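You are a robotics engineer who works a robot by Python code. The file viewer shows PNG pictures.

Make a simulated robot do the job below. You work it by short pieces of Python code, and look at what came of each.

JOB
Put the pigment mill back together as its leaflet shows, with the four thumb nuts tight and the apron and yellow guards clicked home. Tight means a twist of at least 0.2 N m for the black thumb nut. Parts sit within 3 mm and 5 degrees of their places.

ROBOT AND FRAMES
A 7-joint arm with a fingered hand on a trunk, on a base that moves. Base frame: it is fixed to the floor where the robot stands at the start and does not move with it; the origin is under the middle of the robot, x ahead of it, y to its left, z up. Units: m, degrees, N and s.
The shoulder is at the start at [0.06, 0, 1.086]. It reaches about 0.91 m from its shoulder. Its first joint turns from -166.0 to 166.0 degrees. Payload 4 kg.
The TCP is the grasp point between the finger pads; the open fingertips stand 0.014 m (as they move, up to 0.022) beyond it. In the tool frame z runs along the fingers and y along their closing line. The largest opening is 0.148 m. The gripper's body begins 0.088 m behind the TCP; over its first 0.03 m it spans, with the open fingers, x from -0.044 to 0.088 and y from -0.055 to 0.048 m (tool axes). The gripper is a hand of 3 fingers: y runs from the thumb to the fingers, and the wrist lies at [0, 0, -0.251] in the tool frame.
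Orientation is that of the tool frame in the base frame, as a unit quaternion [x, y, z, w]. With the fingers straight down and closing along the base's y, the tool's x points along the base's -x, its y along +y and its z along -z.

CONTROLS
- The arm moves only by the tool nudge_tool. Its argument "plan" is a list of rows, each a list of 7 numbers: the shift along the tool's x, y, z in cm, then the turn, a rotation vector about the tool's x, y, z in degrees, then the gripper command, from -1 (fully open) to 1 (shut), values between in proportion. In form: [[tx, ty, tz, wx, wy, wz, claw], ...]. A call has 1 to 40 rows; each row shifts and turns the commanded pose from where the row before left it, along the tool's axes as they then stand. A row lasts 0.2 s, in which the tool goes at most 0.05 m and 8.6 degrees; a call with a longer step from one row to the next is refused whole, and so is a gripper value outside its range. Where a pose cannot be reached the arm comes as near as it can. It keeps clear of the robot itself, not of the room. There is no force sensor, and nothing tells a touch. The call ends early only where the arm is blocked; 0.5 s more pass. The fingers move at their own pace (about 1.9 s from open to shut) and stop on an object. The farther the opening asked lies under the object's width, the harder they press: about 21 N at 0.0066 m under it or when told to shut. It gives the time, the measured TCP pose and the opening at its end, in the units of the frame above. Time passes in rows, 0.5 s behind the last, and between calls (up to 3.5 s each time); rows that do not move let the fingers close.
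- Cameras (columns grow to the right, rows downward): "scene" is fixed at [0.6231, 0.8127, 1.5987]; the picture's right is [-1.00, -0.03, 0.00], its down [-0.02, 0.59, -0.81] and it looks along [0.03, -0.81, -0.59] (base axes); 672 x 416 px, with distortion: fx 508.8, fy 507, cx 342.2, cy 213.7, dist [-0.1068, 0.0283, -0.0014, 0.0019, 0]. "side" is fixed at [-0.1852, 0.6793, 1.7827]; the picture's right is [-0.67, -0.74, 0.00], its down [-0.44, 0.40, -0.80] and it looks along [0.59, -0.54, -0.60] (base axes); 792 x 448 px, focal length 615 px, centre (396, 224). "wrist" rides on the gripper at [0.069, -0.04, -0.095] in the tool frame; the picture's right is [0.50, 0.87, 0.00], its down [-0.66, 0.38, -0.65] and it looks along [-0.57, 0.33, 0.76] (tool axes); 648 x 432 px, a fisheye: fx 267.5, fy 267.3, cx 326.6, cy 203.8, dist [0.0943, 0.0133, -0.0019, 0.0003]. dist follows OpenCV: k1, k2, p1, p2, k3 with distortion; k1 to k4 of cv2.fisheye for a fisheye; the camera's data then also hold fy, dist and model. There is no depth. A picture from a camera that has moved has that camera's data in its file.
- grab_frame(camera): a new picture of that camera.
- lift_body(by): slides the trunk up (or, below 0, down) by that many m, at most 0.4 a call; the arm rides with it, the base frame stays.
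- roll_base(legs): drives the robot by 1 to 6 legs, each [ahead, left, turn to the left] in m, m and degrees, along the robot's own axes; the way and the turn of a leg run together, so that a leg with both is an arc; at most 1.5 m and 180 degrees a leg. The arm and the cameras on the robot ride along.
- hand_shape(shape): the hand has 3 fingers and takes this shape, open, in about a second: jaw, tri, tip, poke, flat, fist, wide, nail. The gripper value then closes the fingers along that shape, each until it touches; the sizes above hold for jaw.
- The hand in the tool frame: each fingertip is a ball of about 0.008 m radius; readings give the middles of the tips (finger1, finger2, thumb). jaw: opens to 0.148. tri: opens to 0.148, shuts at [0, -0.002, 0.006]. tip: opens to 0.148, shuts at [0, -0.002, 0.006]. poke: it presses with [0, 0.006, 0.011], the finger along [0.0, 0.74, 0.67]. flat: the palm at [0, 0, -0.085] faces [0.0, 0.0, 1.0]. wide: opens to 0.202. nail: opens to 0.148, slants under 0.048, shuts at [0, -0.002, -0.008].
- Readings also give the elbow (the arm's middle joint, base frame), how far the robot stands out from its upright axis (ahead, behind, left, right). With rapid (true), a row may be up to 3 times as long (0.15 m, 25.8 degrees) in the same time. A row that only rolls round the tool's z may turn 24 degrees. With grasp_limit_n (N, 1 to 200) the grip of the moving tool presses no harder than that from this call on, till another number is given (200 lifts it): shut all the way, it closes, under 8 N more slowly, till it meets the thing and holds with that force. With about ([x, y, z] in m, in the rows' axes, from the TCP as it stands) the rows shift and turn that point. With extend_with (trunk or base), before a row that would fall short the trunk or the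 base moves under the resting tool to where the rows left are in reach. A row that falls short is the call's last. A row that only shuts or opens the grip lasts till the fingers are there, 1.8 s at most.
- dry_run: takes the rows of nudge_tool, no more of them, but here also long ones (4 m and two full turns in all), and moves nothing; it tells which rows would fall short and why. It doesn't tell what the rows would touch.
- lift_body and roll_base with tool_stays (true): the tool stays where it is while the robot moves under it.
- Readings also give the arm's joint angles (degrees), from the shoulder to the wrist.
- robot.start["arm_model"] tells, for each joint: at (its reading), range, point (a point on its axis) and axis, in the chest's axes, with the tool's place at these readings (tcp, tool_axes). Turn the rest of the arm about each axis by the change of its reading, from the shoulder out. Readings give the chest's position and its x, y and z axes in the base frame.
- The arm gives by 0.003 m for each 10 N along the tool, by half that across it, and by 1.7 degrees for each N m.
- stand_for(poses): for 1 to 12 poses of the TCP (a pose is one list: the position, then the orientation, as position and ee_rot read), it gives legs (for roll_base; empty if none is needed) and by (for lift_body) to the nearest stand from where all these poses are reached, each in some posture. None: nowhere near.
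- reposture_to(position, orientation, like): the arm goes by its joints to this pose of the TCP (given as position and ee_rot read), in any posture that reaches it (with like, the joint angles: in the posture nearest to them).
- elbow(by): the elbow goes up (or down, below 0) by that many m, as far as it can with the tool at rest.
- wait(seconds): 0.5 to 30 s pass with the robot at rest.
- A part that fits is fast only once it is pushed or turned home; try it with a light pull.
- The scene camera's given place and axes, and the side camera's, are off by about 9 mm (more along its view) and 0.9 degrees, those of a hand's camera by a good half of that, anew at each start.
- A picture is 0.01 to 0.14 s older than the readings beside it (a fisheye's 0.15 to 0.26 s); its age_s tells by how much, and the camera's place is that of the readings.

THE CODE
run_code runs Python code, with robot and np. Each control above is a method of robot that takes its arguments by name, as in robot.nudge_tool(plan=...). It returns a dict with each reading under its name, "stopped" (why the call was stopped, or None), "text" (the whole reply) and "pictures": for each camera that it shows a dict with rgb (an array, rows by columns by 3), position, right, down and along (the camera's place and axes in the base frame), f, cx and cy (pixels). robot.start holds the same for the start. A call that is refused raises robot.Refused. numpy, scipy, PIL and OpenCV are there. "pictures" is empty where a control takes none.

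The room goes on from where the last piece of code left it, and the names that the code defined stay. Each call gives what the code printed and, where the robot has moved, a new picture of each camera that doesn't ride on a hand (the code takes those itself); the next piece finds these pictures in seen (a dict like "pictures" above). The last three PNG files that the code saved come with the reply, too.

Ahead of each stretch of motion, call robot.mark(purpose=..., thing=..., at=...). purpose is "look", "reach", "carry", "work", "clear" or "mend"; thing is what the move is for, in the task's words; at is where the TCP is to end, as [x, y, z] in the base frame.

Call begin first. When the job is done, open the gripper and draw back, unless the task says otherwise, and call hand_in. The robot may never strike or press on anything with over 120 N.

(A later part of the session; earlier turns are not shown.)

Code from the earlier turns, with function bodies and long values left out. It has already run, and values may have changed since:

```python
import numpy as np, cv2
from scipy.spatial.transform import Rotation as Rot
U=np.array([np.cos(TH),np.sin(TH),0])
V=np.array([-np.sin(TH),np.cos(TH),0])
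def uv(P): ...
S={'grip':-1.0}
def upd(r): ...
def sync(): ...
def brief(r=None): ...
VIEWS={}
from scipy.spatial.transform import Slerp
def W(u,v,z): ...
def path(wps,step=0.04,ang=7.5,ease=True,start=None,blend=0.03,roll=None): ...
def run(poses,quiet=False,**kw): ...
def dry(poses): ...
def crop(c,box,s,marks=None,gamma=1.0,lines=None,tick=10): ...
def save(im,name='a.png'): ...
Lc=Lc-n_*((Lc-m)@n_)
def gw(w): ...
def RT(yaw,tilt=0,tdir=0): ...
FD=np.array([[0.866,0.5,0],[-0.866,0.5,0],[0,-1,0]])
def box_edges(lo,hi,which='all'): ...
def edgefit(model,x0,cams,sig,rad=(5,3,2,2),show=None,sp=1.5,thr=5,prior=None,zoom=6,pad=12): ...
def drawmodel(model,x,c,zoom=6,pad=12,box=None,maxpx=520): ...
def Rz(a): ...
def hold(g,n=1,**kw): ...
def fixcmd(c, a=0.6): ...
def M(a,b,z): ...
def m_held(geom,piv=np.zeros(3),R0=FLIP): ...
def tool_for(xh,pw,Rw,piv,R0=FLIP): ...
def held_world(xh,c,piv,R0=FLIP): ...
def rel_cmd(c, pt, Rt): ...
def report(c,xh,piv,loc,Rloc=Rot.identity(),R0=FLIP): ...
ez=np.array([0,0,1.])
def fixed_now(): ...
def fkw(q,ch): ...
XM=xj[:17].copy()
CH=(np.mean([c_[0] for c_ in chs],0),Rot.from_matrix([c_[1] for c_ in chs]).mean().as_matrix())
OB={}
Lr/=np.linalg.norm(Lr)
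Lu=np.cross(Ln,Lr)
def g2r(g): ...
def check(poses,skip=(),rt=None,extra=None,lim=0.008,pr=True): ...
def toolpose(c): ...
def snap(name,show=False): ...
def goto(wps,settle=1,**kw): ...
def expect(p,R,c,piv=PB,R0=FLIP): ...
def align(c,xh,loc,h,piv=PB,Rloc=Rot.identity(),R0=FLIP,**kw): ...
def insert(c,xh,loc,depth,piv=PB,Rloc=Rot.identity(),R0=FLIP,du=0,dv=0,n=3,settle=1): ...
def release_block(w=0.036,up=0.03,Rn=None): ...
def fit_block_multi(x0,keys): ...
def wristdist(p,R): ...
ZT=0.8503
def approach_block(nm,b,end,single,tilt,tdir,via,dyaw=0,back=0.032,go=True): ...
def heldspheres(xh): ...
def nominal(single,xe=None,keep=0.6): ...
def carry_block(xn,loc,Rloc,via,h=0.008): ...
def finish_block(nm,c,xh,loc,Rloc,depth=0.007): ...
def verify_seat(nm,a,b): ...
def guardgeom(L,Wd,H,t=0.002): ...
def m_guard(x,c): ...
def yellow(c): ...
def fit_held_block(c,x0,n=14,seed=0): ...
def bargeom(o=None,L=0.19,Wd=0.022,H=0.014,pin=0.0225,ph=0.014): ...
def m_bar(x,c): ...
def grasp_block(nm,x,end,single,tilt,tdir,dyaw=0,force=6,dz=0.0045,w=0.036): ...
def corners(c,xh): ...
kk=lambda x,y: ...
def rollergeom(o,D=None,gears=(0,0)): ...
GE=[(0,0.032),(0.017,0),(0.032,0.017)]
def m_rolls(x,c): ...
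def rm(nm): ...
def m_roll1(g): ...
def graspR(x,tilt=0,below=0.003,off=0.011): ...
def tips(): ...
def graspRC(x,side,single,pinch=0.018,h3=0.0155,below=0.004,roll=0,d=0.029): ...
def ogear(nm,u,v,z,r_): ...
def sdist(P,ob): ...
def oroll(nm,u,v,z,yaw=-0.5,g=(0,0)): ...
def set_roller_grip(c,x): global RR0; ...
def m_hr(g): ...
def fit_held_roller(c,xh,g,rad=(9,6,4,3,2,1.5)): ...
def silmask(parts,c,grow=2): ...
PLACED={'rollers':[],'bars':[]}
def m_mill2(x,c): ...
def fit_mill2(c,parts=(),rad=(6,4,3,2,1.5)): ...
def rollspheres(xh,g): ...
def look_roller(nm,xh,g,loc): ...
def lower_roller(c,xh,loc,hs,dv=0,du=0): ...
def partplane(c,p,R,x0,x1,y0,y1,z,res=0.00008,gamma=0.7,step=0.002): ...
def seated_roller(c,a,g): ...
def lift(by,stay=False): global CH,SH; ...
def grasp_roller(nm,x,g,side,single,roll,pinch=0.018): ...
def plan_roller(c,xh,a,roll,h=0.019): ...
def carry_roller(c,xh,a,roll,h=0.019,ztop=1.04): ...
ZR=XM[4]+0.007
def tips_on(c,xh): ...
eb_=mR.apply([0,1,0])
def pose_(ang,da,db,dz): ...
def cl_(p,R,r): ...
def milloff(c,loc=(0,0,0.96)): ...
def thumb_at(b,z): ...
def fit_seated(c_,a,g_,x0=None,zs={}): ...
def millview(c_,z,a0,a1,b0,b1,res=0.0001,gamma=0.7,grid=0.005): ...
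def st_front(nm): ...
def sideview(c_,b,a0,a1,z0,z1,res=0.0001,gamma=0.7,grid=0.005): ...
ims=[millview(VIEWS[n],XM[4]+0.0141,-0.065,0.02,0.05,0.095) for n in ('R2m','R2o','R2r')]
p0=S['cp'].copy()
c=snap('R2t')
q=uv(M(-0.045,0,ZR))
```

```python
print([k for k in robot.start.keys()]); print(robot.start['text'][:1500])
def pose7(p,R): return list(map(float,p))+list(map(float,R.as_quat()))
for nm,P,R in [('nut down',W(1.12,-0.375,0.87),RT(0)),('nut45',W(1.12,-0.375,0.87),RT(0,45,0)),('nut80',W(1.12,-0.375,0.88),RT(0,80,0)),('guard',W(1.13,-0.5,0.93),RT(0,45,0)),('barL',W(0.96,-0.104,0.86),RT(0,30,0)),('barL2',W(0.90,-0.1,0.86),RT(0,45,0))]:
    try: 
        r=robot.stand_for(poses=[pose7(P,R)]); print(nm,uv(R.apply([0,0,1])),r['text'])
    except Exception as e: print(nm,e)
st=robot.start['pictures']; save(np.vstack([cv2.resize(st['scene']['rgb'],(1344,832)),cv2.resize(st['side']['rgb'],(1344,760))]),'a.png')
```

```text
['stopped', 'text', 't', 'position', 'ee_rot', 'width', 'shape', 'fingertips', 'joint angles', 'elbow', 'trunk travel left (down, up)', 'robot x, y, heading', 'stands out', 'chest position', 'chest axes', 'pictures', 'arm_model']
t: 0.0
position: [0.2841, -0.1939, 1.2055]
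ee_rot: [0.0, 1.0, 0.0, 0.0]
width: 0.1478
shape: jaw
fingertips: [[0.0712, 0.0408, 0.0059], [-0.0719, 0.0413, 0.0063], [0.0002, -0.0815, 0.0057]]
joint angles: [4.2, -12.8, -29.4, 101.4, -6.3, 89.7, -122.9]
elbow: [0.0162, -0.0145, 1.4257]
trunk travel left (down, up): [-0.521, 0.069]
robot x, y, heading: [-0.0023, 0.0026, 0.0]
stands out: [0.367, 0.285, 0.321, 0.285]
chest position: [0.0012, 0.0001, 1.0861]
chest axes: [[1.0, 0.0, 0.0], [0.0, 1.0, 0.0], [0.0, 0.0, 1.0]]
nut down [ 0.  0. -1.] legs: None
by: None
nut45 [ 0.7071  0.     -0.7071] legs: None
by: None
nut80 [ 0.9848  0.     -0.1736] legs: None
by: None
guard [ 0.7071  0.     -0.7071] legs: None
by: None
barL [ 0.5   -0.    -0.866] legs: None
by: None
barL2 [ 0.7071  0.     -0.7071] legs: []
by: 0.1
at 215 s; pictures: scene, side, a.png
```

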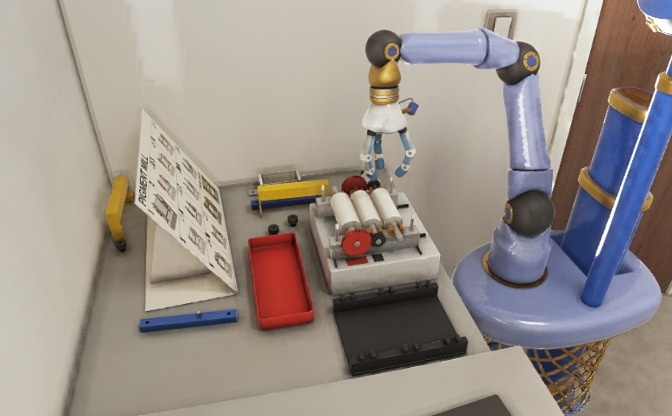

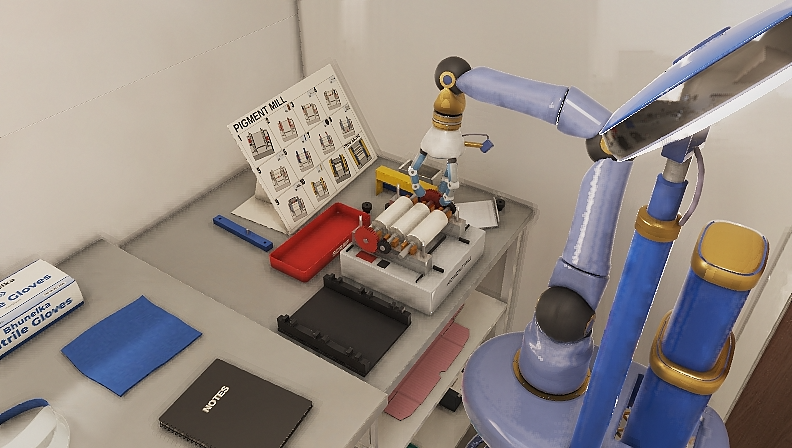

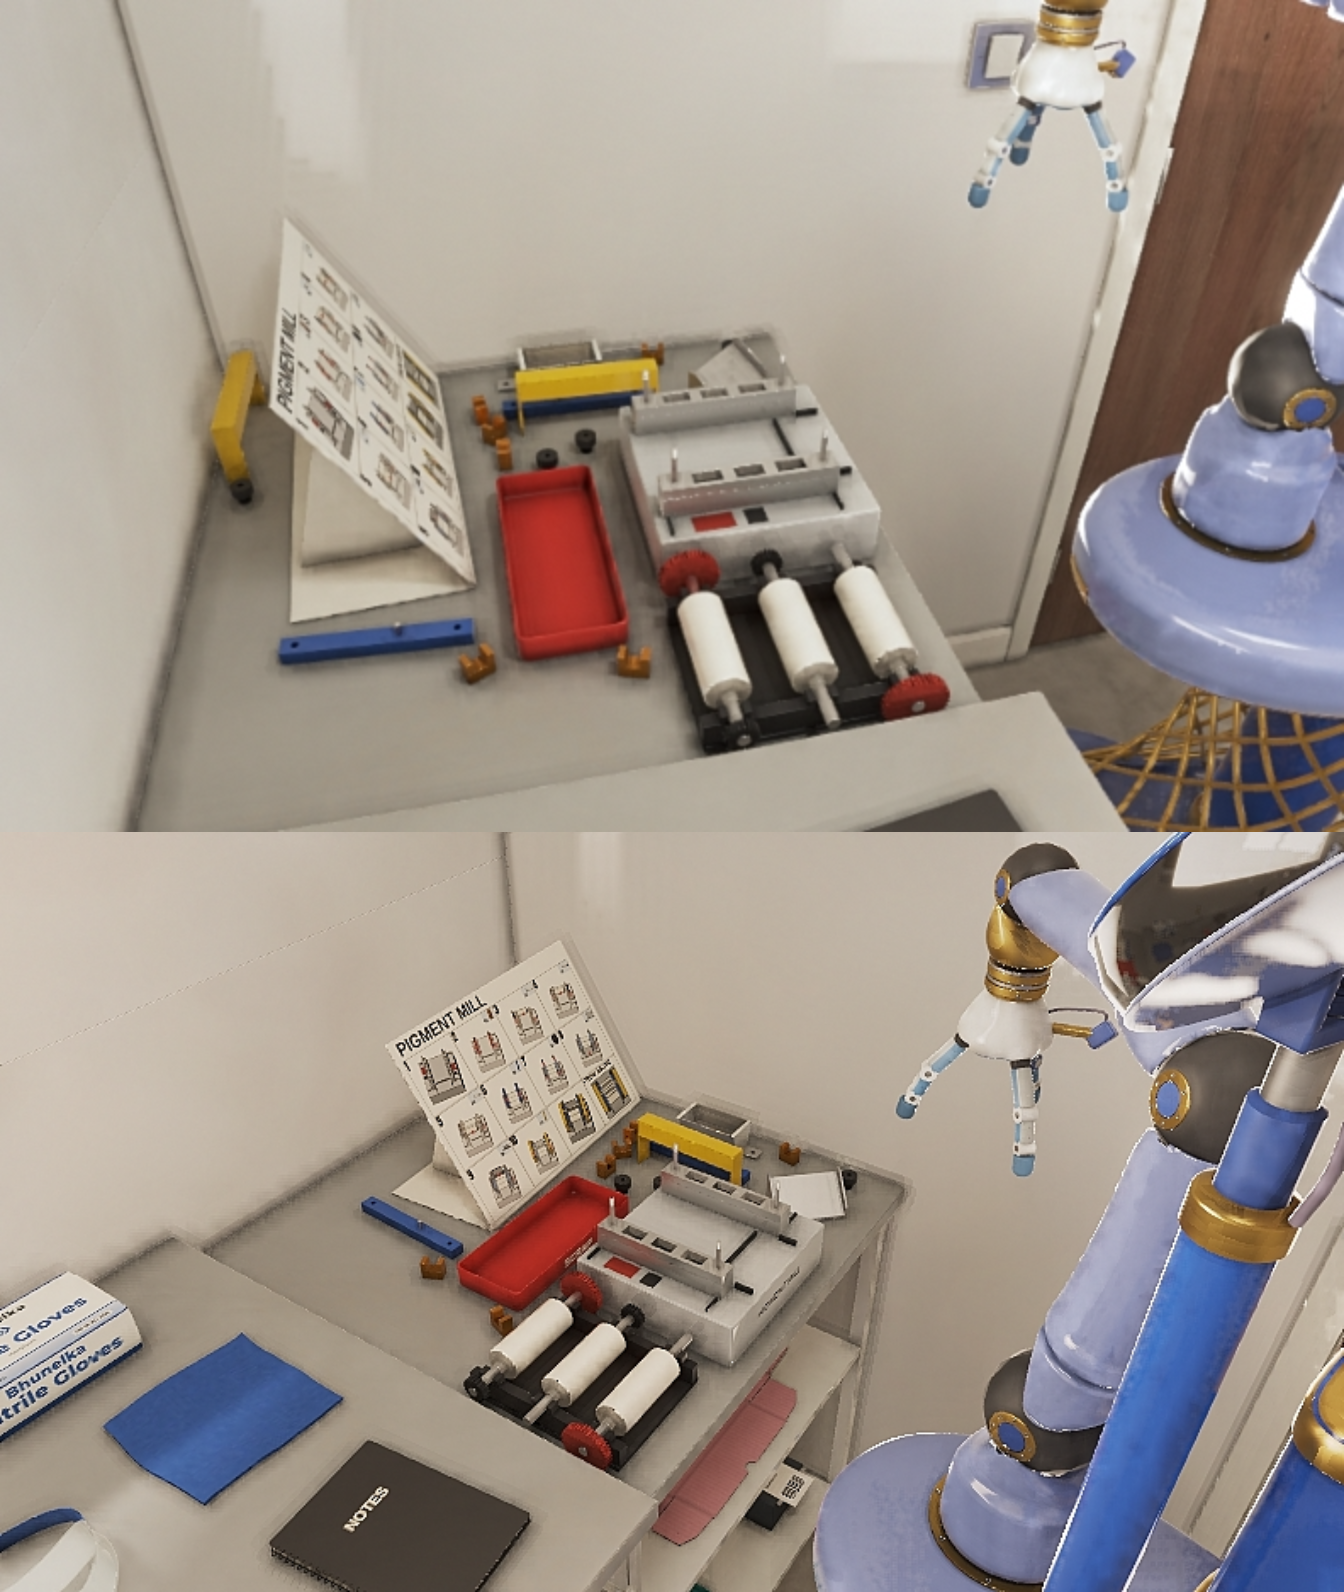

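```python
am=robot.start['arm_model']; print([(j['at'],j['range'],j['point'],j['axis']) for j in am['joints']] if 'joints' in am else am)
print(OB['leaf'],uv(OB['leaf'][0])); print(Lc,uv(Lc),uv(Lr),uv(Lu)); print(FD)
```

```text
{'at': [4.15, -12.79, -29.4, 101.41, -6.27, 89.74, -122.93], 'range': [[-164.0, 164.0], [-84.0, 118.0], [-147.0, 147.0], [2.0, 147.0], [-164.0, 164.0], [-115.0, 115.0], [-172.0, 172.0]], 'point': [[0.06, 0.0, -0.1617], [0.06, 0.0, 0.0002], [0.0377, 0.0016, 0.0987], [0.0154, -0.0148, 0.3355], [0.1002, -0.0744, 0.3714], [0.2848, -0.1939, 0.3705], [0.2848, -0.1939, 0.3005]], 'axis': [[0.0, 0.0, -1.0], [0.0724, 0.9974, 0.0], [-0.2208, 0.016, 0.9752], [0.5405, 0.8343, 0.1087], [0.8395, -0.5433, -0.0038], [0.5433, 0.8395, -0.0005], [0.0003, -0.0008, -1.0]], 'slides': [False, False, False, False, False, False, False], 'tcp': [0.2849, -0.1941, 0.1199], 'tool_axes': [[-1.0, -0.0003, -0.0003], [-0.0003, 1.0, -0.0008], [0.0003, -0.0008, -1.0]]}
(array([0.8682, 0.0746, 0.858 ]), Rotation.from_matrix(array([[ 0.3223,  0.4714, -0.8209],
                            [-0.9467,  0.1605, -0.2795],
                            [ 0.    ,  0.8672,  0.498 ]])), array([ 0.   , -0.005, -0.006]), array([0.425, 0.298, 0.   ])) [ 0.8563 -0.1616  0.858 ]
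[ 1.0089 -0.089   0.9778] [ 0.9478 -0.357   0.9778] [ 0.0558 -0.9984  0.    ] [0.4972 0.0278 0.8672]
[[ 0.866  0.5    0.   ]
 [-0.866  0.5    0.   ]
 [ 0.    -1.     0.   ]]
at 215 s; pictures: none, as the robot has not moved
```

```python
from scipy.optimize import least_squares
AM_at=np.array(am['at']); AM_p=np.array(am['point']); AM_a=np.array(am['axis']); AM_a/=np.linalg.norm(AM_a,axis=1)[:,None]; AM_r=np.array(am['range'])
AM_R=Rot.from_matrix(np.array(am['tool_axes']).T); AM_t=np.array(am['tcp'])
def fkc(q):
    R=Rot.identity(); t=np.zeros(3); pts=[]
    for i in range(7):
        pts.append(R.apply(AM_p[i])+t); Ri=Rot.from_rotvec(AM_a[i]*np.radians(q[i]-AM_at[i])); t=t+R.apply(AM_p[i]-Ri.apply(AM_p[i])); R=R*Ri
    return R.apply(AM_t)+t,R*AM_R,np.array(pts)
def ikw(p,R,q0,chest_=None,w=1e-5):
    cp_,cA=chest_ or CH; Rc=Rot.from_matrix(cA); pl=Rc.inv().apply(p-cp_); Rl=Rc.inv()*R
    def res(q):
        t,Rr,_=fkc(q); return np.r_[(t-pl),0.25*(Rr*Rl.inv()).as_rotvec(),w*(q-q0)]
    s=least_squares(res,np.clip(q0,AM_r[:,0]+.1,AM_r[:,1]-.1),bounds=(AM_r[:,0],AM_r[:,1])); t,Rr,pts=fkc(s.x)
    return s.x,np.linalg.norm(s.fun[:6]),Rc.apply(pts)+cp_
q=np.array(S['r']['joint angles']); t,Rr,pts=fkc(q); print(Rot.from_matrix(CH[1]).apply(t)+CH[0],S['p'])
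# max wrist distance
for q4 in (2,5,10,15,20,30): q_=q.copy(); q_[3]=q4; pts=fkc(q_)[2]; print(q4,np.linalg.norm(pts[5]-pts[1]))
def pinch_pose(Pm,az,th,third=0,rp=0.020):
    """tool pose for a two-finger pinch with its middle at Pm; hand points along azimuth az (table), pitched th from vertical; third finger on the far side"""
    yaw={2:90,0:-150,1:-30}[third]+az; R=RT(yaw,th,az); return Pm+R.apply(FD[third]*rp*0.5-[0,0,0.006]),R
for zs in (1.03,1.08,1.12,1.15):
    ch=(np.r_[CH[0][:2],zs],CH[1])
    for th in (42,46,50):
        p1,R1=pinch_pose(W(0.98,-0.1058,ZT+0.0085),-4.1,th); q1,e1,_=ikw(p1,R1,np.array([-20,60,0,30,0,50,45.]),ch)
        p2,R2=pinch_pose(M(-0.0225,0.075,XM[4]+0.026),180-0.63,th); q2,e2,_=ikw(p2,R2,np.array([-20,40,0,70,0,100,-135.]),ch)
        print(zs,th,np.round(q1),round(e1*1000,1),'|',np.round(q2),round(e2*1000,1))
```

```text
[ 0.5647 -0.12    1.0511] [ 0.5651 -0.1196  1.0516]
2 0.6611056655145501
5 0.6624908656823857
10 0.663790632210848
15 0.6638273347707854
20 0.662600903413882
30 0.656370391317928
1.03 42 [-13.  70. -14.  38.   4.  32.  75.] 0.0 | [ -10.   34.  -11.   81.    6.  107. -121.] 0.0
1.03 46 [-16.  67. -18.  47.   7.  23.  74.] 0.0 | [  -9.   38.  -10.   78.    6.  111. -121.] 0.0
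1.03 50 [-18.  65. -21.  54.  11.  15.  73.] 0.0 | [  -9.   41.  -10.   75.    6.  115. -121.] 0.0
1.08 42 [-13.  74. -15.  38.   5.  28.  75.] 0.0 | [ -10.   38.  -10.   85.    6.  100. -122.] 0.0
1.08 46 [-16.  72. -19.  47.   9.  19.  74.] 0.0 | [  -9.   41.  -10.   82.    6.  104. -122.] 0.0
1.08 50 [-19.  70. -22.  53.  14.  11.  72.] 0.0 | [  -9.   44.  -10.   78.    7.  108. -122.] 0.0
1.12 42 [-13.  79. -16.  36.   5.  25.  76.] 0.0 | [ -10.   41.  -10.   87.    7.   95. -122.] 0.0
1.12 46 [-16.  76. -20.  44.  10.  16.  75.] 0.0 | [  -9.   44.  -10.   83.    7.   99. -122.] 0.0
1.12 50 [-19.  75. -23.  50.  15.   9.  72.] 0.0 | [  -9.   48.  -10.   80.    7.  103. -122.] 0.0
1.15 42 [-13.  83. -16.  33.   5.  25.  77.] 0.0 | [ -10.   44.  -10.   87.    7.   91. -122.] 0.0
1.15 46 [-16.  80. -20.  42.  10.  15.  76.] 0.0 | [  -9.   47.  -10.   84.    7.   96. -122.] 0.0
1.15 50 [-18.  79. -24.  48.  16.   7.  73.] 0.0 | [  -9.   51.   -9.   80.    7.  100. -122.] 0.0
at 215 s; pictures: none, as the robot has not moved
```

```python
th=46; Pm=W(0.9575+0.0225,-0.1058,ZT+0.009); pg,Rg=pinch_pose(Pm,-4.1,th)
zt=Rg.apply([0,0,1]); ph=pg-0.03*zt+0.025*ez
wps=[(W(0.66,-0.2,1.06),Slerp([0,1],Rot.concatenate([S['cR'],Rg]))(0.45),gw(0.04)),(ph-0.05*zt,Rg,gw(0.038)),(ph,Rg,gw(0.038))]
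ps=path(wps,step=0.04,ang=8,blend=0.06); print(len(ps)); check(ps,lim=0.03); check([(pg+0.003*ez,Rg,gw(0.038))],lim=0.03)
cs,cd=fixed_now()
def leafmodel(x,c_):
    p,R,lo,hi=OB['leaf']; return [(box_edges(lo,hi),[],p,R)]
save(np.hstack([drawmodel(leafmodel,None,cs,3,box=(100,90,270,340),maxpx=750),drawmodel(leafmodel,None,cd,3,box=(200,40,400,290),maxpx=750)]),'a.png')
```

```text
22
clearance mm {'leaf': (-0.9, 21)}
clearance mm {'table': (1.8, 0), 'barL': (3.3, 0), 'leaf': (13.2, 0)}
at 215 s; pictures: a.png
```

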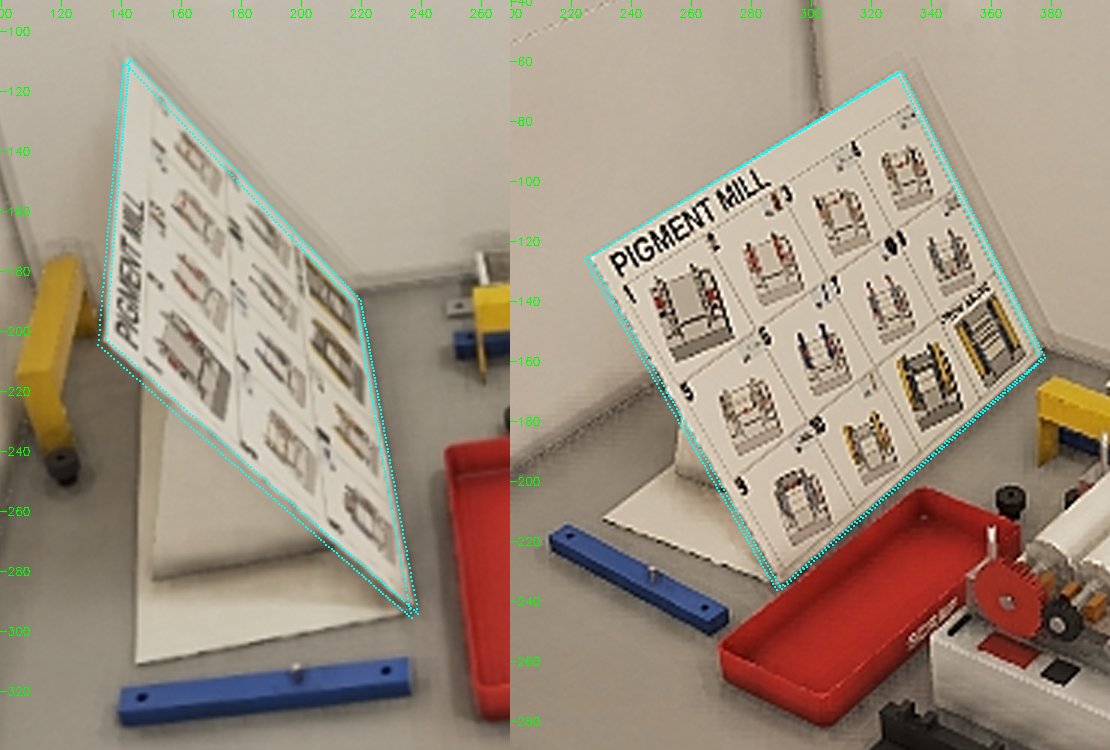

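```python
ph=pg+0.02*ez+0.002*V
wps=[(W(0.66,-0.17,1.06),Slerp([0,1],Rot.concatenate([S['cR'],Rg]))(0.5),gw(0.04)),(ph-0.10*zt+0.025*V,Rg,gw(0.038)),(ph-0.025*zt+0.018*V,Rg,gw(0.038)),(ph,Rg,gw(0.038))]
ps=path(wps,step=0.04,ang=8,blend=0.02); print(len(ps)); check(path(wps,step=0.005,ang=8,blend=0.02),lim=0.03)
for dz in (0.02,0.01,0.003): check([(pg+dz*ez,Rg,gw(0.038))],lim=0.03)
```

```text
23
clearance mm {'table': (18.8, 114), 'studFL': (28.5, 39), 'barL': (8.3, 114), 'leaf': (11.5, 114)}
clearance mm {'table': (18.8, 0), 'barL': (9.5, 0), 'leaf': (9.8, 0)}
clearance mm {'table': (8.8, 0), 'barL': (3.9, 0), 'leaf': (11.5, 0)}
clearance mm {'table': (1.8, 0), 'barL': (3.3, 0), 'leaf': (13.2, 0)}
at 215 s; pictures: none, as the robot has not moved
```

```python
robot.mark(purpose='reach',thing='left blue bar',at=list(pg))
lift(0.15,stay=True); c=snap('L0'); print((c['P']-c['cp'])*1000); fixcmd(c,0.7)
ps=path(wps,step=0.04,ang=8,blend=0.02); t=dry(ps+[(pg,Rg,gw(0.038))])
if 'every row' in t:
    run(ps+[ps[-1]]*2); c=snap('La'); print((c['P']-c['cp'])*1000)
    xb,sd=edgefit(m_bar,[0.9575,-0.1042,175.9,0.188,0.0226,0.0144],[c],[.004,.004,1.5,.001,.0003,.0003],rad=(8,5,3,2,1.5),sp=2); print(xb,sd,edgefit.q)
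    save(drawmodel(m_bar,xb,c,2,box=(20,0,620,330),maxpx=1200),'a.png')
```

```text
t 217.7 stop None p [ 0.5658 -0.1215  1.0491] err mm [ 0.5 -2.5 -1.5] deg [ 0.09 -0.36  0.1 ] w 0.0455 q [-85.4, -31.3, -84.2, 115.0, -23.2, 69.6, -78.9] trunk [-0.516, 0.074]
[0.1634, -0.1525, 1.0807] [ 0.1637 -0.153   1.0812]
[ 0.3134 -2.1635 -0.3246]
dry: would fall short: row 22, 23 (row 22: joint 1, 2 at its end (1 is at the shoulder); short by 0.009 m and 0.0 degrees; another posture of the arm reaches the last pose; with extend_with the robot looks for a place from which the rows are in reach)
fingertips at the last pose, as now bent (base frame): [[0.999, 0.169, 0.89], [0.973, 0.136, 0.856], [0.962, 0.189, 0.856]]
at 218 s; pictures: scene, side
```

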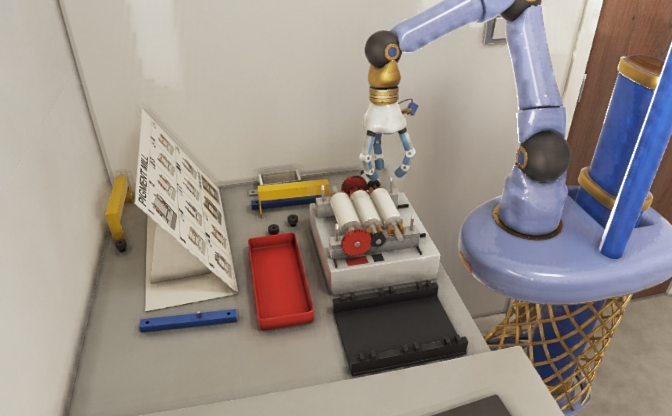

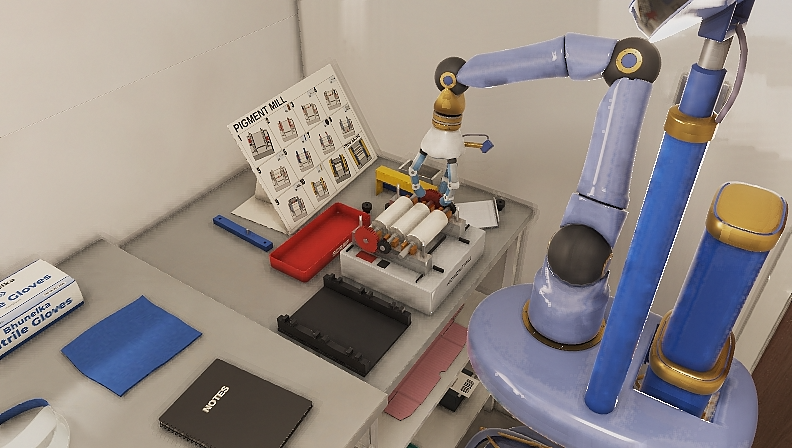

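```python
def jointpath(q0,q1,g_,n=30):
    Rc=Rot.from_matrix(CH[1]); out=[]
    for f in np.linspace(0,1,n):
        t,R,_=fkc(q0+(q1-q0)*f); out.append((Rc.apply(t)+CH[0],Rc*R,g_))
    return out
q0=np.array(S['r']['joint angles']); pp=ph-0.13*zt+0.03*V
for guess in ([-40,45,-35,80,10,20,60.],[-60,45,-60,80,10,20,60.],[-20,45,-15,80,10,20,60.]):
    q1,e,_=ikw(pp,Rg,np.array(guess),w=3e-5); jp=jointpath(q0,q1,S['grip']); print(np.round(q1),e); check(jp,lim=0.05); print(np.round([uv(p) for p,_,_ in jp[::4]],3).tolist())
```

```text
[-33.  47. -31.  79.  19.  14.  67.] 3.5486306224506267e-06
clearance mm {'studNR': (44.2, 0), 'seatR2': (44.8, 0)}
[[0.512, -0.268, 1.051], [0.567, -0.256, 1.11], [0.621, -0.23, 1.157], [0.676, -0.192, 1.183], [0.733, -0.148, 1.18], [0.789, -0.109, 1.147], [0.84, -0.08, 1.086], [0.881, -0.068, 1.004]]
[-35.  48. -34.  79.  28.  15.  61.] 2.1130947224924967e-05
clearance mm {'studNR': (44.2, 0), 'seatR2': (44.8, 0)}
[[0.512, -0.268, 1.051], [0.566, -0.253, 1.109], [0.62, -0.224, 1.155], [0.675, -0.185, 1.18], [0.731, -0.142, 1.177], [0.788, -0.104, 1.145], [0.839, -0.077, 1.085], [0.881, -0.067, 1.004]]
[-31.  47. -28.  79.  13.  14.  73.] 1.3903978757826879e-05
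clearance mm {'studNR': (44.2, 0), 'seatR2': (44.8, 0)}
[[0.512, -0.268, 1.051], [0.568, -0.259, 1.111], [0.622, -0.234, 1.159], [0.677, -0.197, 1.185], [0.734, -0.153, 1.182], [0.79, -0.113, 1.148], [0.841, -0.083, 1.086], [0.881, -0.068, 1.004]]
at 218 s; pictures: none, as the robot has not moved
```

```python
def repos(p,R,like):
    r=upd(robot.reposture_to(position=[float(x) for x in p],orientation=[float(x) for x in R.as_quat()],like=[float(x) for x in like])); S['cp']=np.array(p,float); S['cR']=R
    if r['stopped']: print('STOPPED',r['text']); sync()
    brief(); return not r['stopped']
q1,e,_=ikw(pp,Rg,np.array([-25,45,-20,80,10,20,60.]),w=3e-5)
robot.mark(purpose='reach',thing='left blue bar',at=list(pg))
if repos(pp,Rg,q1):
    wps=[(ph-0.025*zt+0.018*V,Rg,gw(0.038)),(ph,Rg,gw(0.038))]
    ps=path(wps,step=0.03,ang=8,blend=0.02); t=dry(ps+[(pg,Rg,gw(0.038))])
    if 'every row' in t:
        run(ps+[ps[-1]]*2); c=snap('La'); print((c['P']-c['cp'])*1000)
        xb,sd=edgefit(m_bar,[0.9575,-0.1042,175.9,0.188,0.0226,0.0144],[c],[.004,.004,1.5,.001,.0003,.0003],rad=(8,5,3,2,1.5),sp=2); print(xb,sd,edgefit.q)
        save(drawmodel(m_bar,xb,c,2,box=(20,0,620,330),maxpx=1200),'a.png')
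```

```text
t 220.6 stop None p [0.8756 0.174  0.9803] err mm [ 0.9 -0.3 -0.7] deg [0.07 0.15 0.25] w 0.0455 q [-32.0, 46.9, -29.0, 79.2, 16.3, 14.3, 69.5] trunk [-0.516, 0.074]
dry: every row is in reach
fingertips at the last pose, as now bent (base frame): [[1.0, 0.168, 0.889], [0.974, 0.134, 0.855], [0.963, 0.187, 0.855]]
t 222.8 stop None p [0.975  0.1634 0.8904] err mm [ 0.6 -0.7 -0.3] deg [ 0.   -0.03  0.25] w 0.0373 q [-18.1, 70.2, -24.0, 46.9, 18.3, 20.9, 68.1] trunk [-0.516, 0.074]
[-0.0728 -0.3791  0.6241]
[  0.9593  -0.1049 176.2337   0.1889   0.0225   0.0149] [0.0004 0.0001 0.0801 0.0006 0.0001 0.0002] (134, 0.20316205754152314)
at 223 s; pictures: scene, side, a.png
```

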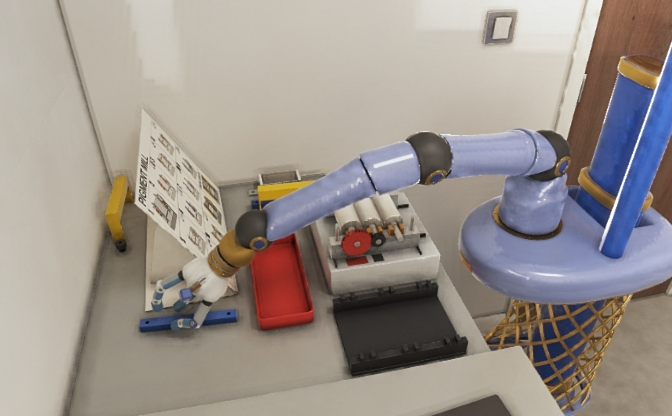

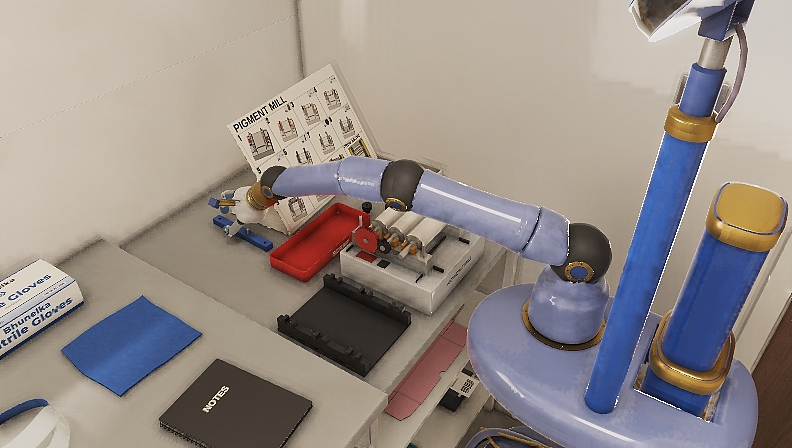

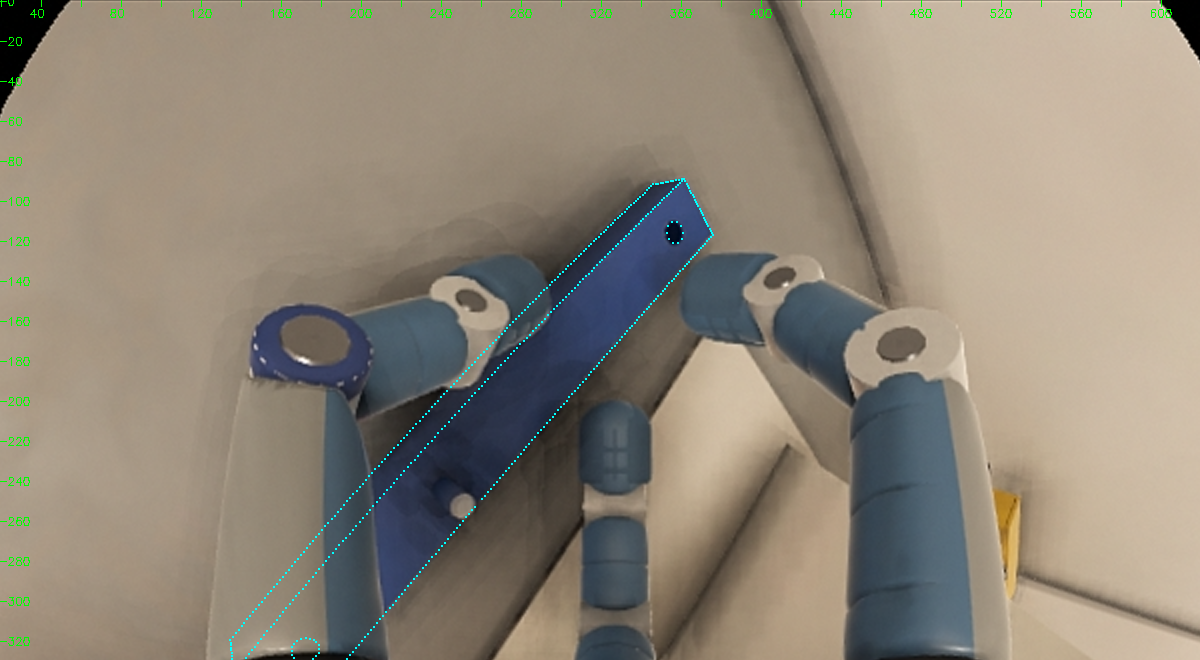

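```python
BARG=lambda o:bargeom(None,0.189,0.0225,0.0144)
def bar_grasp(xb,az,th,s,third=0,zp=0.0093):
    d=Rz(az).apply([1,0,0]); Pm=W(xb[0],xb[1],ZT+zp)+s*d; return pinch_pose(Pm,az,th,third)
fixcmd(c,0.7); az=xb[2]-180
pg,Rg=bar_grasp(xb,az,46,0.0225)
goto([(pg+0.003*ez,Rg,gw(0.038))],step=0.008,settle=0,quiet=True)
run([(pg+0.002*ez,Rg,gw(0.033)),(pg+0.0005*ez,Rg,gw(0.028)),(pg,Rg,gw(0.027))],quiet=True); hold(1,1,grasp_limit_n=200); print(tips())
c=snap('Lb'); RB0=c['Rt'].inv()*Rz(xb[2]); PBAR=np.array([-0.0225,0,0.009])
xh=expect(W(xb[0],xb[1],ZT),Rz(xb[2]),c,PBAR,RB0)
def m_hb(): return m_held(BARG,PBAR,RB0)
def fit_held_bar(c,xh,rad=(9,6,4,3,2,1.5),sig=[.003,.003,.003,3,3,3]):
    c.pop('hm',None); xh,sd=edgefit(m_hb(),xh,[c],sig,rad=rad,sp=2); p,R=held_world(xh,c,PBAR,RB0)
    T=c['P']+c['Rt'].apply(np.array(S['r']['fingertips']))
    print('held',xh[:3]*1000,xh[3:],edgefit.q,'sd',sd[:3]*1000,'world',uv(p),'x',uv(R.apply([1,0,0])),'y',uv(R.apply([0,1,0]))); print('tips on bar',np.round(R.inv().apply(T-p)*1000,1).tolist()); return xh
xh=fit_held_bar(c,xh); save(drawmodel(m_hb(),xh,c,2,box=(20,0,620,330),maxpx=1200),'a.png'); print((c['P']-c['cp'])*1000)
```

```text
t 226.0 stop None p [0.9765 0.1638 0.8705] err mm [-0.3  1.7 -0.5] deg [ 0.   -0.03 -0.08] w 0.0247 q [-17.5, 72.6, -23.7, 45.5, 18.5, 19.7, 68.2] trunk [-0.516, 0.074]
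[[2.0, 2.2, -2.3], [-14.1, 11.0, 4.5], [0.0, -18.4, 3.8]]
held [-8.7082 -4.2834  5.7617] [ 2.2331  1.8423 -1.748 ] (124, 0.17357146742690566) sd [0.5009 0.2762 0.7811] world [ 0.9597 -0.1062  0.8514] x [-0.9999  0.0087 -0.0088] y [-0.0086 -0.9999 -0.0124]
tips on bar [[-25.5, 0.3, 23.6], [-22.7, 15.9, 12.2], [-22.4, -16.6, 10.5]]
[0.187  0.6377 0.5892]
at 226 s; pictures: scene, side, a.png
```

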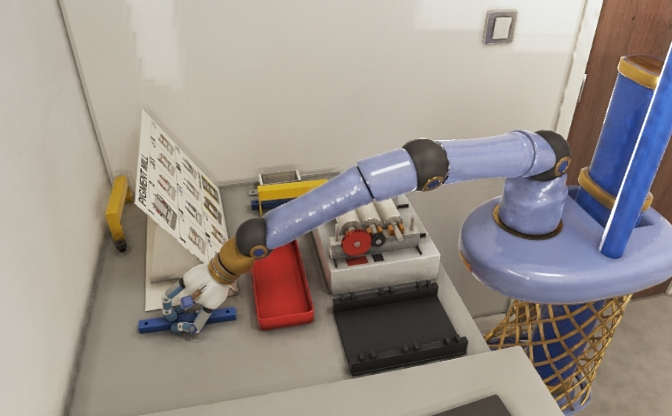

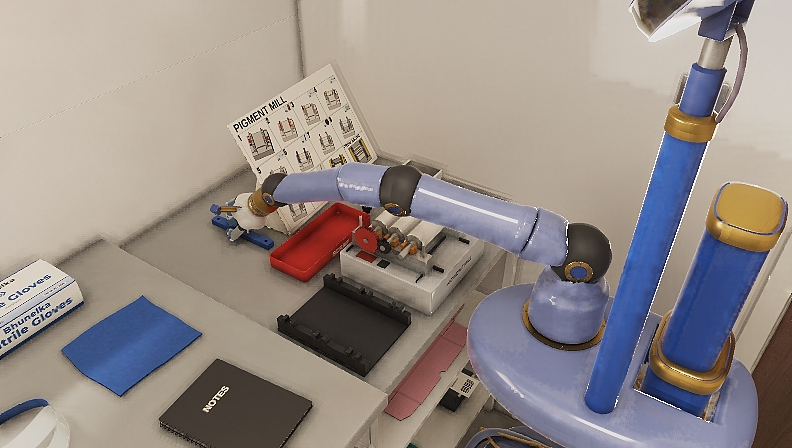

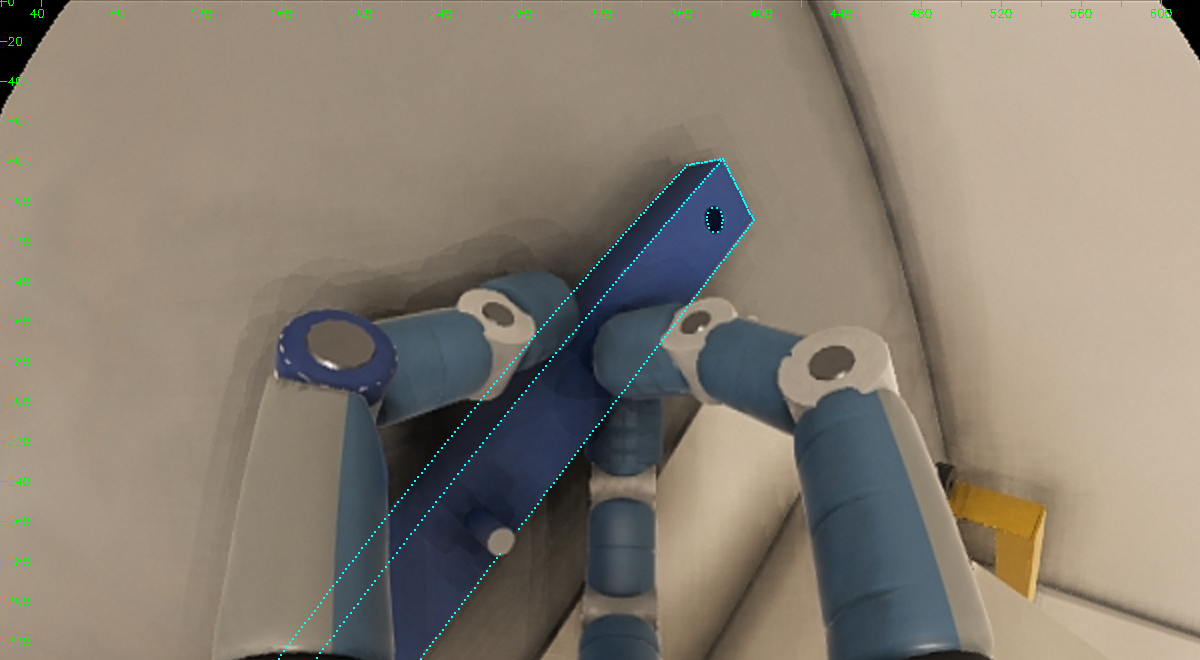

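```python
robot.mark(purpose='carry',thing='left blue bar',at=list(M(-0.03,0.075,0.995)))
gB=gw(0.005); hold(gB,1,quiet=True); print(tips())
Pp=S['cp']+S['cR'].apply(xh[:3]); ax=Rz(az).apply([0,1,0])
def about(Pp,dR,dp,g_): return (Pp+dp+dR.apply(S['cp']-Pp),dR*S['cR'],g_)
wps=[about(Pp,Rot.from_rotvec(ax*np.radians(4)),0.012*ez-0.004*U+0.003*V,gB),about(Pp,Rot.from_rotvec(ax*np.radians(9)),0.026*ez-0.025*U+0.016*V,gB)]
print(uv(wps[-1][1].apply([0,0,1]))); ps=path(wps,step=0.01,ang=3,blend=0.006); check(ps,skip=('barL',),rt=[0.0105,0.018,0.018],lim=0.02); t=dry(ps)
if 'every row' in t:
    run(ps+[ps[-1]]*2); c=snap('Lc'); print(tips())
    best=None
    for dp in (0,-5,-10,-14,5):
        x0=xh.copy(); x0[3:]=(Rot.from_rotvec(c['Rt'].inv().apply(ax)*np.radians(dp))*Rot.from_rotvec(xh[3:],degrees=True)).as_rotvec(degrees=True)
        c.pop('hm',None); x1,sd=edgefit(m_hb(),x0,[c],[.002,.002,.002,3,3,3],rad=(9,6,4,3,2,1.5),sp=2); print(dp,x1[:3]*1000,x1[3:],edgefit.q)
        sc=edgefit.q[0]/(edgefit.q[1]+0.1)
        if best is None or sc>best[0]: best=(sc,x1)
    xh=fit_held_bar(c,best[1]); save(drawmodel(m_hb(),xh,c,2,box=(20,0,620,330),maxpx=1200),'a.png')
```

```text
[[2.0, 2.2, -2.3], [-13.2, 11.3, 4.2], [0.5, -18.6, 5.3]]
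[ 0.6005 -0.0395 -0.7986]
clearance mm {'table': (6.0, 0), 'leaf': (13.0, 0)}
dry: every row is in reach
fingertips at the last pose, as now bent (base frame): [[0.951, 0.171, 0.899], [0.952, 0.155, 0.889], [0.942, 0.187, 0.886]]
t 228.3 stop None p [0.9505 0.1724 0.8969] err mm [0.5 1.3 0.5] deg [ 0.06 -0.06 -0.06] w 0.0231 q [-18.0, 69.8, -23.8, 41.6, 17.9, 34.8, 69.1] trunk [-0.516, 0.074]
[[1.2, 0.8, -2.8], [-14.0, 9.7, 5.4], [0.5, -18.6, 5.3]]
0 [-9.0118 -4.715   6.7319] [1.3359 3.4404 0.0766] (119, 0.15822083241764728)
-5 [-9.0947 -4.7935  6.5462] [ 1.2779  3.5506 -0.0132] (119, 0.15492987500539762)
-10 [-9.3172 -4.9022  6.2732] [ 1.2887  3.8815 -0.0946] (120, 0.17021560852490558)
-14 [-8.0959 -3.195   4.8054] [-4.0802 12.0085 -2.7258] (31, 0.23870798022796313)
5 [-8.8237 -4.6664  6.828 ] [1.4092 3.2246 0.234 ] (118, 0.15094095105201183)
held [-9.0291 -4.6752  6.8399] [1.424  3.4875 0.162 ] (119, 0.16117322871675038) sd [0.4197 0.2895 0.7631] world [ 0.9341 -0.0887  0.8791] x [-0.9932  0.0297  0.1125] y [-0.0348 -0.9984 -0.0437]
tips on bar [[-24.2, -0.9, 24.0], [-23.0, 14.8, 12.6], [-23.0, -16.9, 10.4]]
at 228 s; pictures: scene, side, a.png
```

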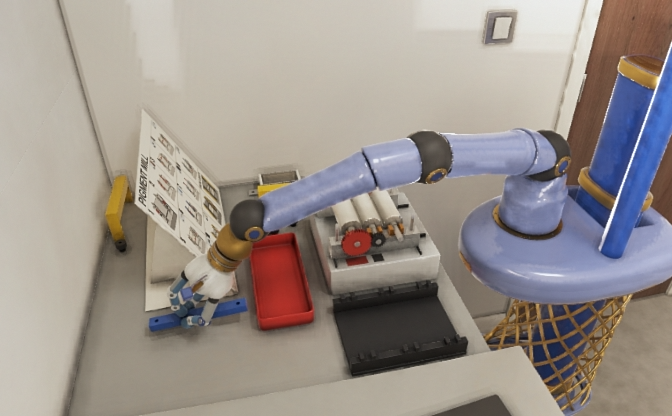

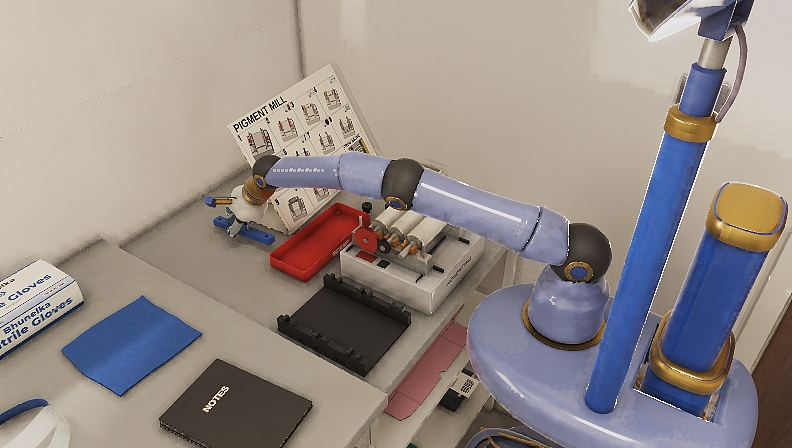

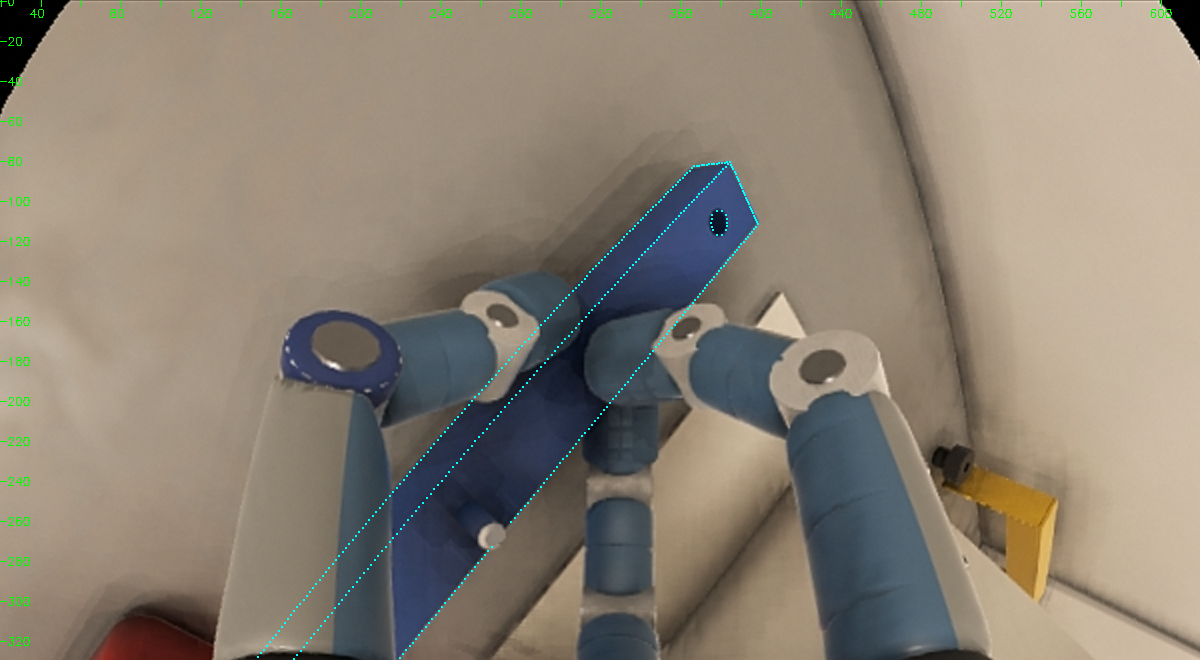

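```python
def barspheres(xh):
    R=Rot.from_rotvec(xh[3:],degrees=True)*RB0; P=np.array([[x_,y_,0.007] for x_ in np.linspace(-0.088,0.088,15) for y_ in (-0.004,0.004)])-PBAR
    return R.apply(P)+xh[:3],np.full(len(P),0.0075)
def bar_T(c,xh,Pp,yaw):
    R=Rz(yaw); return (*rel_cmd(c,*tool_for(xh,Pp-R.apply(PBAR),R,PBAR,RB0)),S['grip'])
ZC=XM[4]; locL=np.array([0,0.075,ZC+0.0141]); yw=176.2
Pend=M(-0.0225,0.075,ZC+0.04+0.007+0.009)
wps=[bar_T(c,xh,W(0.87,-0.065,0.975),yw),bar_T(c,xh,W(0.74,-0.09,1.05),yw+35),bar_T(c,xh,W(0.60,-0.14,1.05),yw+115),bar_T(c,xh,Pend+0.025*ez,360+XM[2]),bar_T(c,xh,Pend,360+XM[2])]
ps=path(wps,step=0.032,ang=7,blend=0.05); print(len(ps)); check(ps,skip=('barL',),rt=[0.008,0.018,0.018],extra=barspheres(xh),lim=0.025); t=dry(ps+[(ps[-1][0]-0.03*ez,ps[-1][1],gB)])
```

```text
32
clearance mm {'trayF': (15.8, 0), 'studFL': (6.4, 31), 'studNL': (5.8, 31), 'leaf': (20.1, 0), 'seatR0': (22.4, 31), 'seatR0_g1': (15.0, 31), 'seatR1': (22.0, 31), 'seatR2': (21.3, 31)}
dry: every row is in reach
fingertips at the last pose, as now bent (base frame): [[0.561, -0.013, 0.998], [0.558, 0.002, 0.987], [0.567, -0.028, 0.985]]
at 228 s; pictures: scene, side
```

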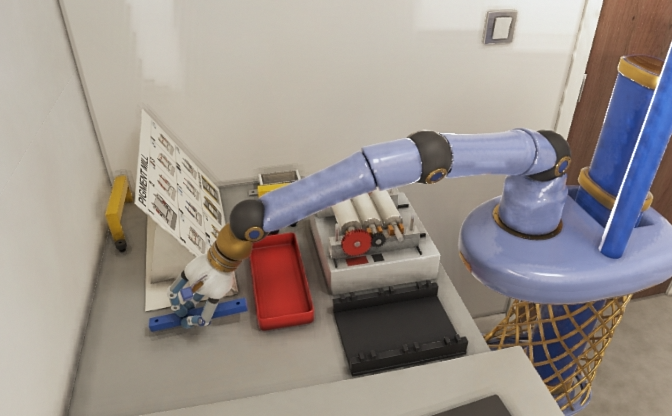

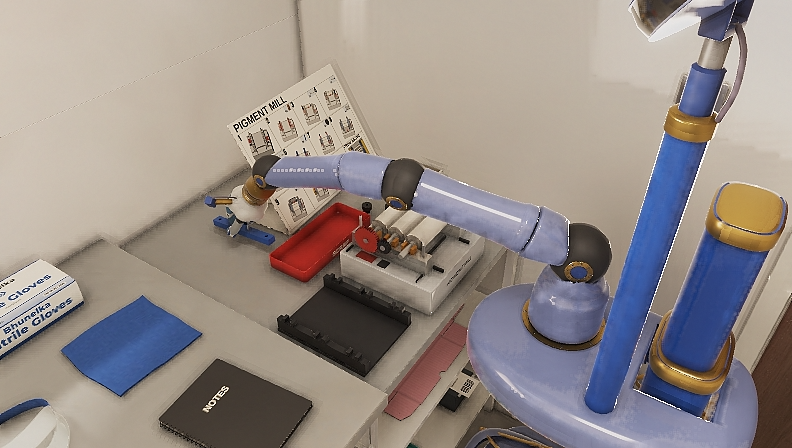

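```python
wps[-1]=bar_T(c,xh,Pend+0.010*ez,360+XM[2]); ps=path(wps,step=0.032,ang=7,blend=0.05)
run(ps+[ps[-1]]*2)
def look_bar(nm,xh,loc):
    c=snap(nm); xh=fit_held_bar(c,xh); fit_mill2(c,m_hb()(xh,c)); d=report(c,xh,PBAR,loc,R0=RB0)
    p,R=held_world(xh,c,PBAR,RB0); mp,mR_=c['mill']
    for s in (-1,1): print(' hole',s,np.round((mR_.inv().apply(p+R.apply([s*0.08,0,0])-mp)-[s*0.08,loc[1],ZC+0.04])*1000,2))
    save(drawmodel(lambda x_,c_:m_mill2(c['xm'],c_)+m_hb()(xh,c_),None,c,2,box=(20,0,620,400),maxpx=1200),'a.png'); print(tips(),(c['P']-c['cp'])*1000); return c,xh,d
c,xh,d=look_bar('Ld',xh,locL)
```

```text
t 235.6 stop None p [ 0.5596 -0.0142  1.0346] err mm [-0.4  0.9 -1.4] deg [ 0.02 -0.01  0.17] w 0.0228 q [35.1, 52.0, 63.6, 81.5, -20.9, 110.5, -85.5] trunk [-0.516, 0.074]
held [-8.5646 -4.5819  7.2769] [0.591  4.8552 0.4695] (120, 0.12854896314113293) sd [0.4194 0.285  0.7292] world [ 0.5594 -0.1632  1.0133] x [ 0.9996 -0.0129 -0.0237] y [0.0129 0.9999 0.0002]
tips on bar [[-27.0, -1.4, 23.3], [-21.8, 14.7, 13.0], [-21.5, -16.3, 10.5]]
mill [ 0.9387 -0.1913] 0.08832412344651175 1.3763317805165995 [-0.2771 -0.3521] (456, 0.30653659287444857)
part vs seat mm [-1.76  0.18 39.47] deg [ 0.29  1.71 -0.19]
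 hole -1 [-1.72  0.44 15.96]
 hole 1 [-1.79 -0.09 11.19]
[[3.1, 1.1, -0.4], [-14.2, 9.3, 4.6], [-0.2, -18.4, 4.7]] [-0.5769  1.3622 -1.2611]
at 236 s; pictures: scene, side, a.png
```

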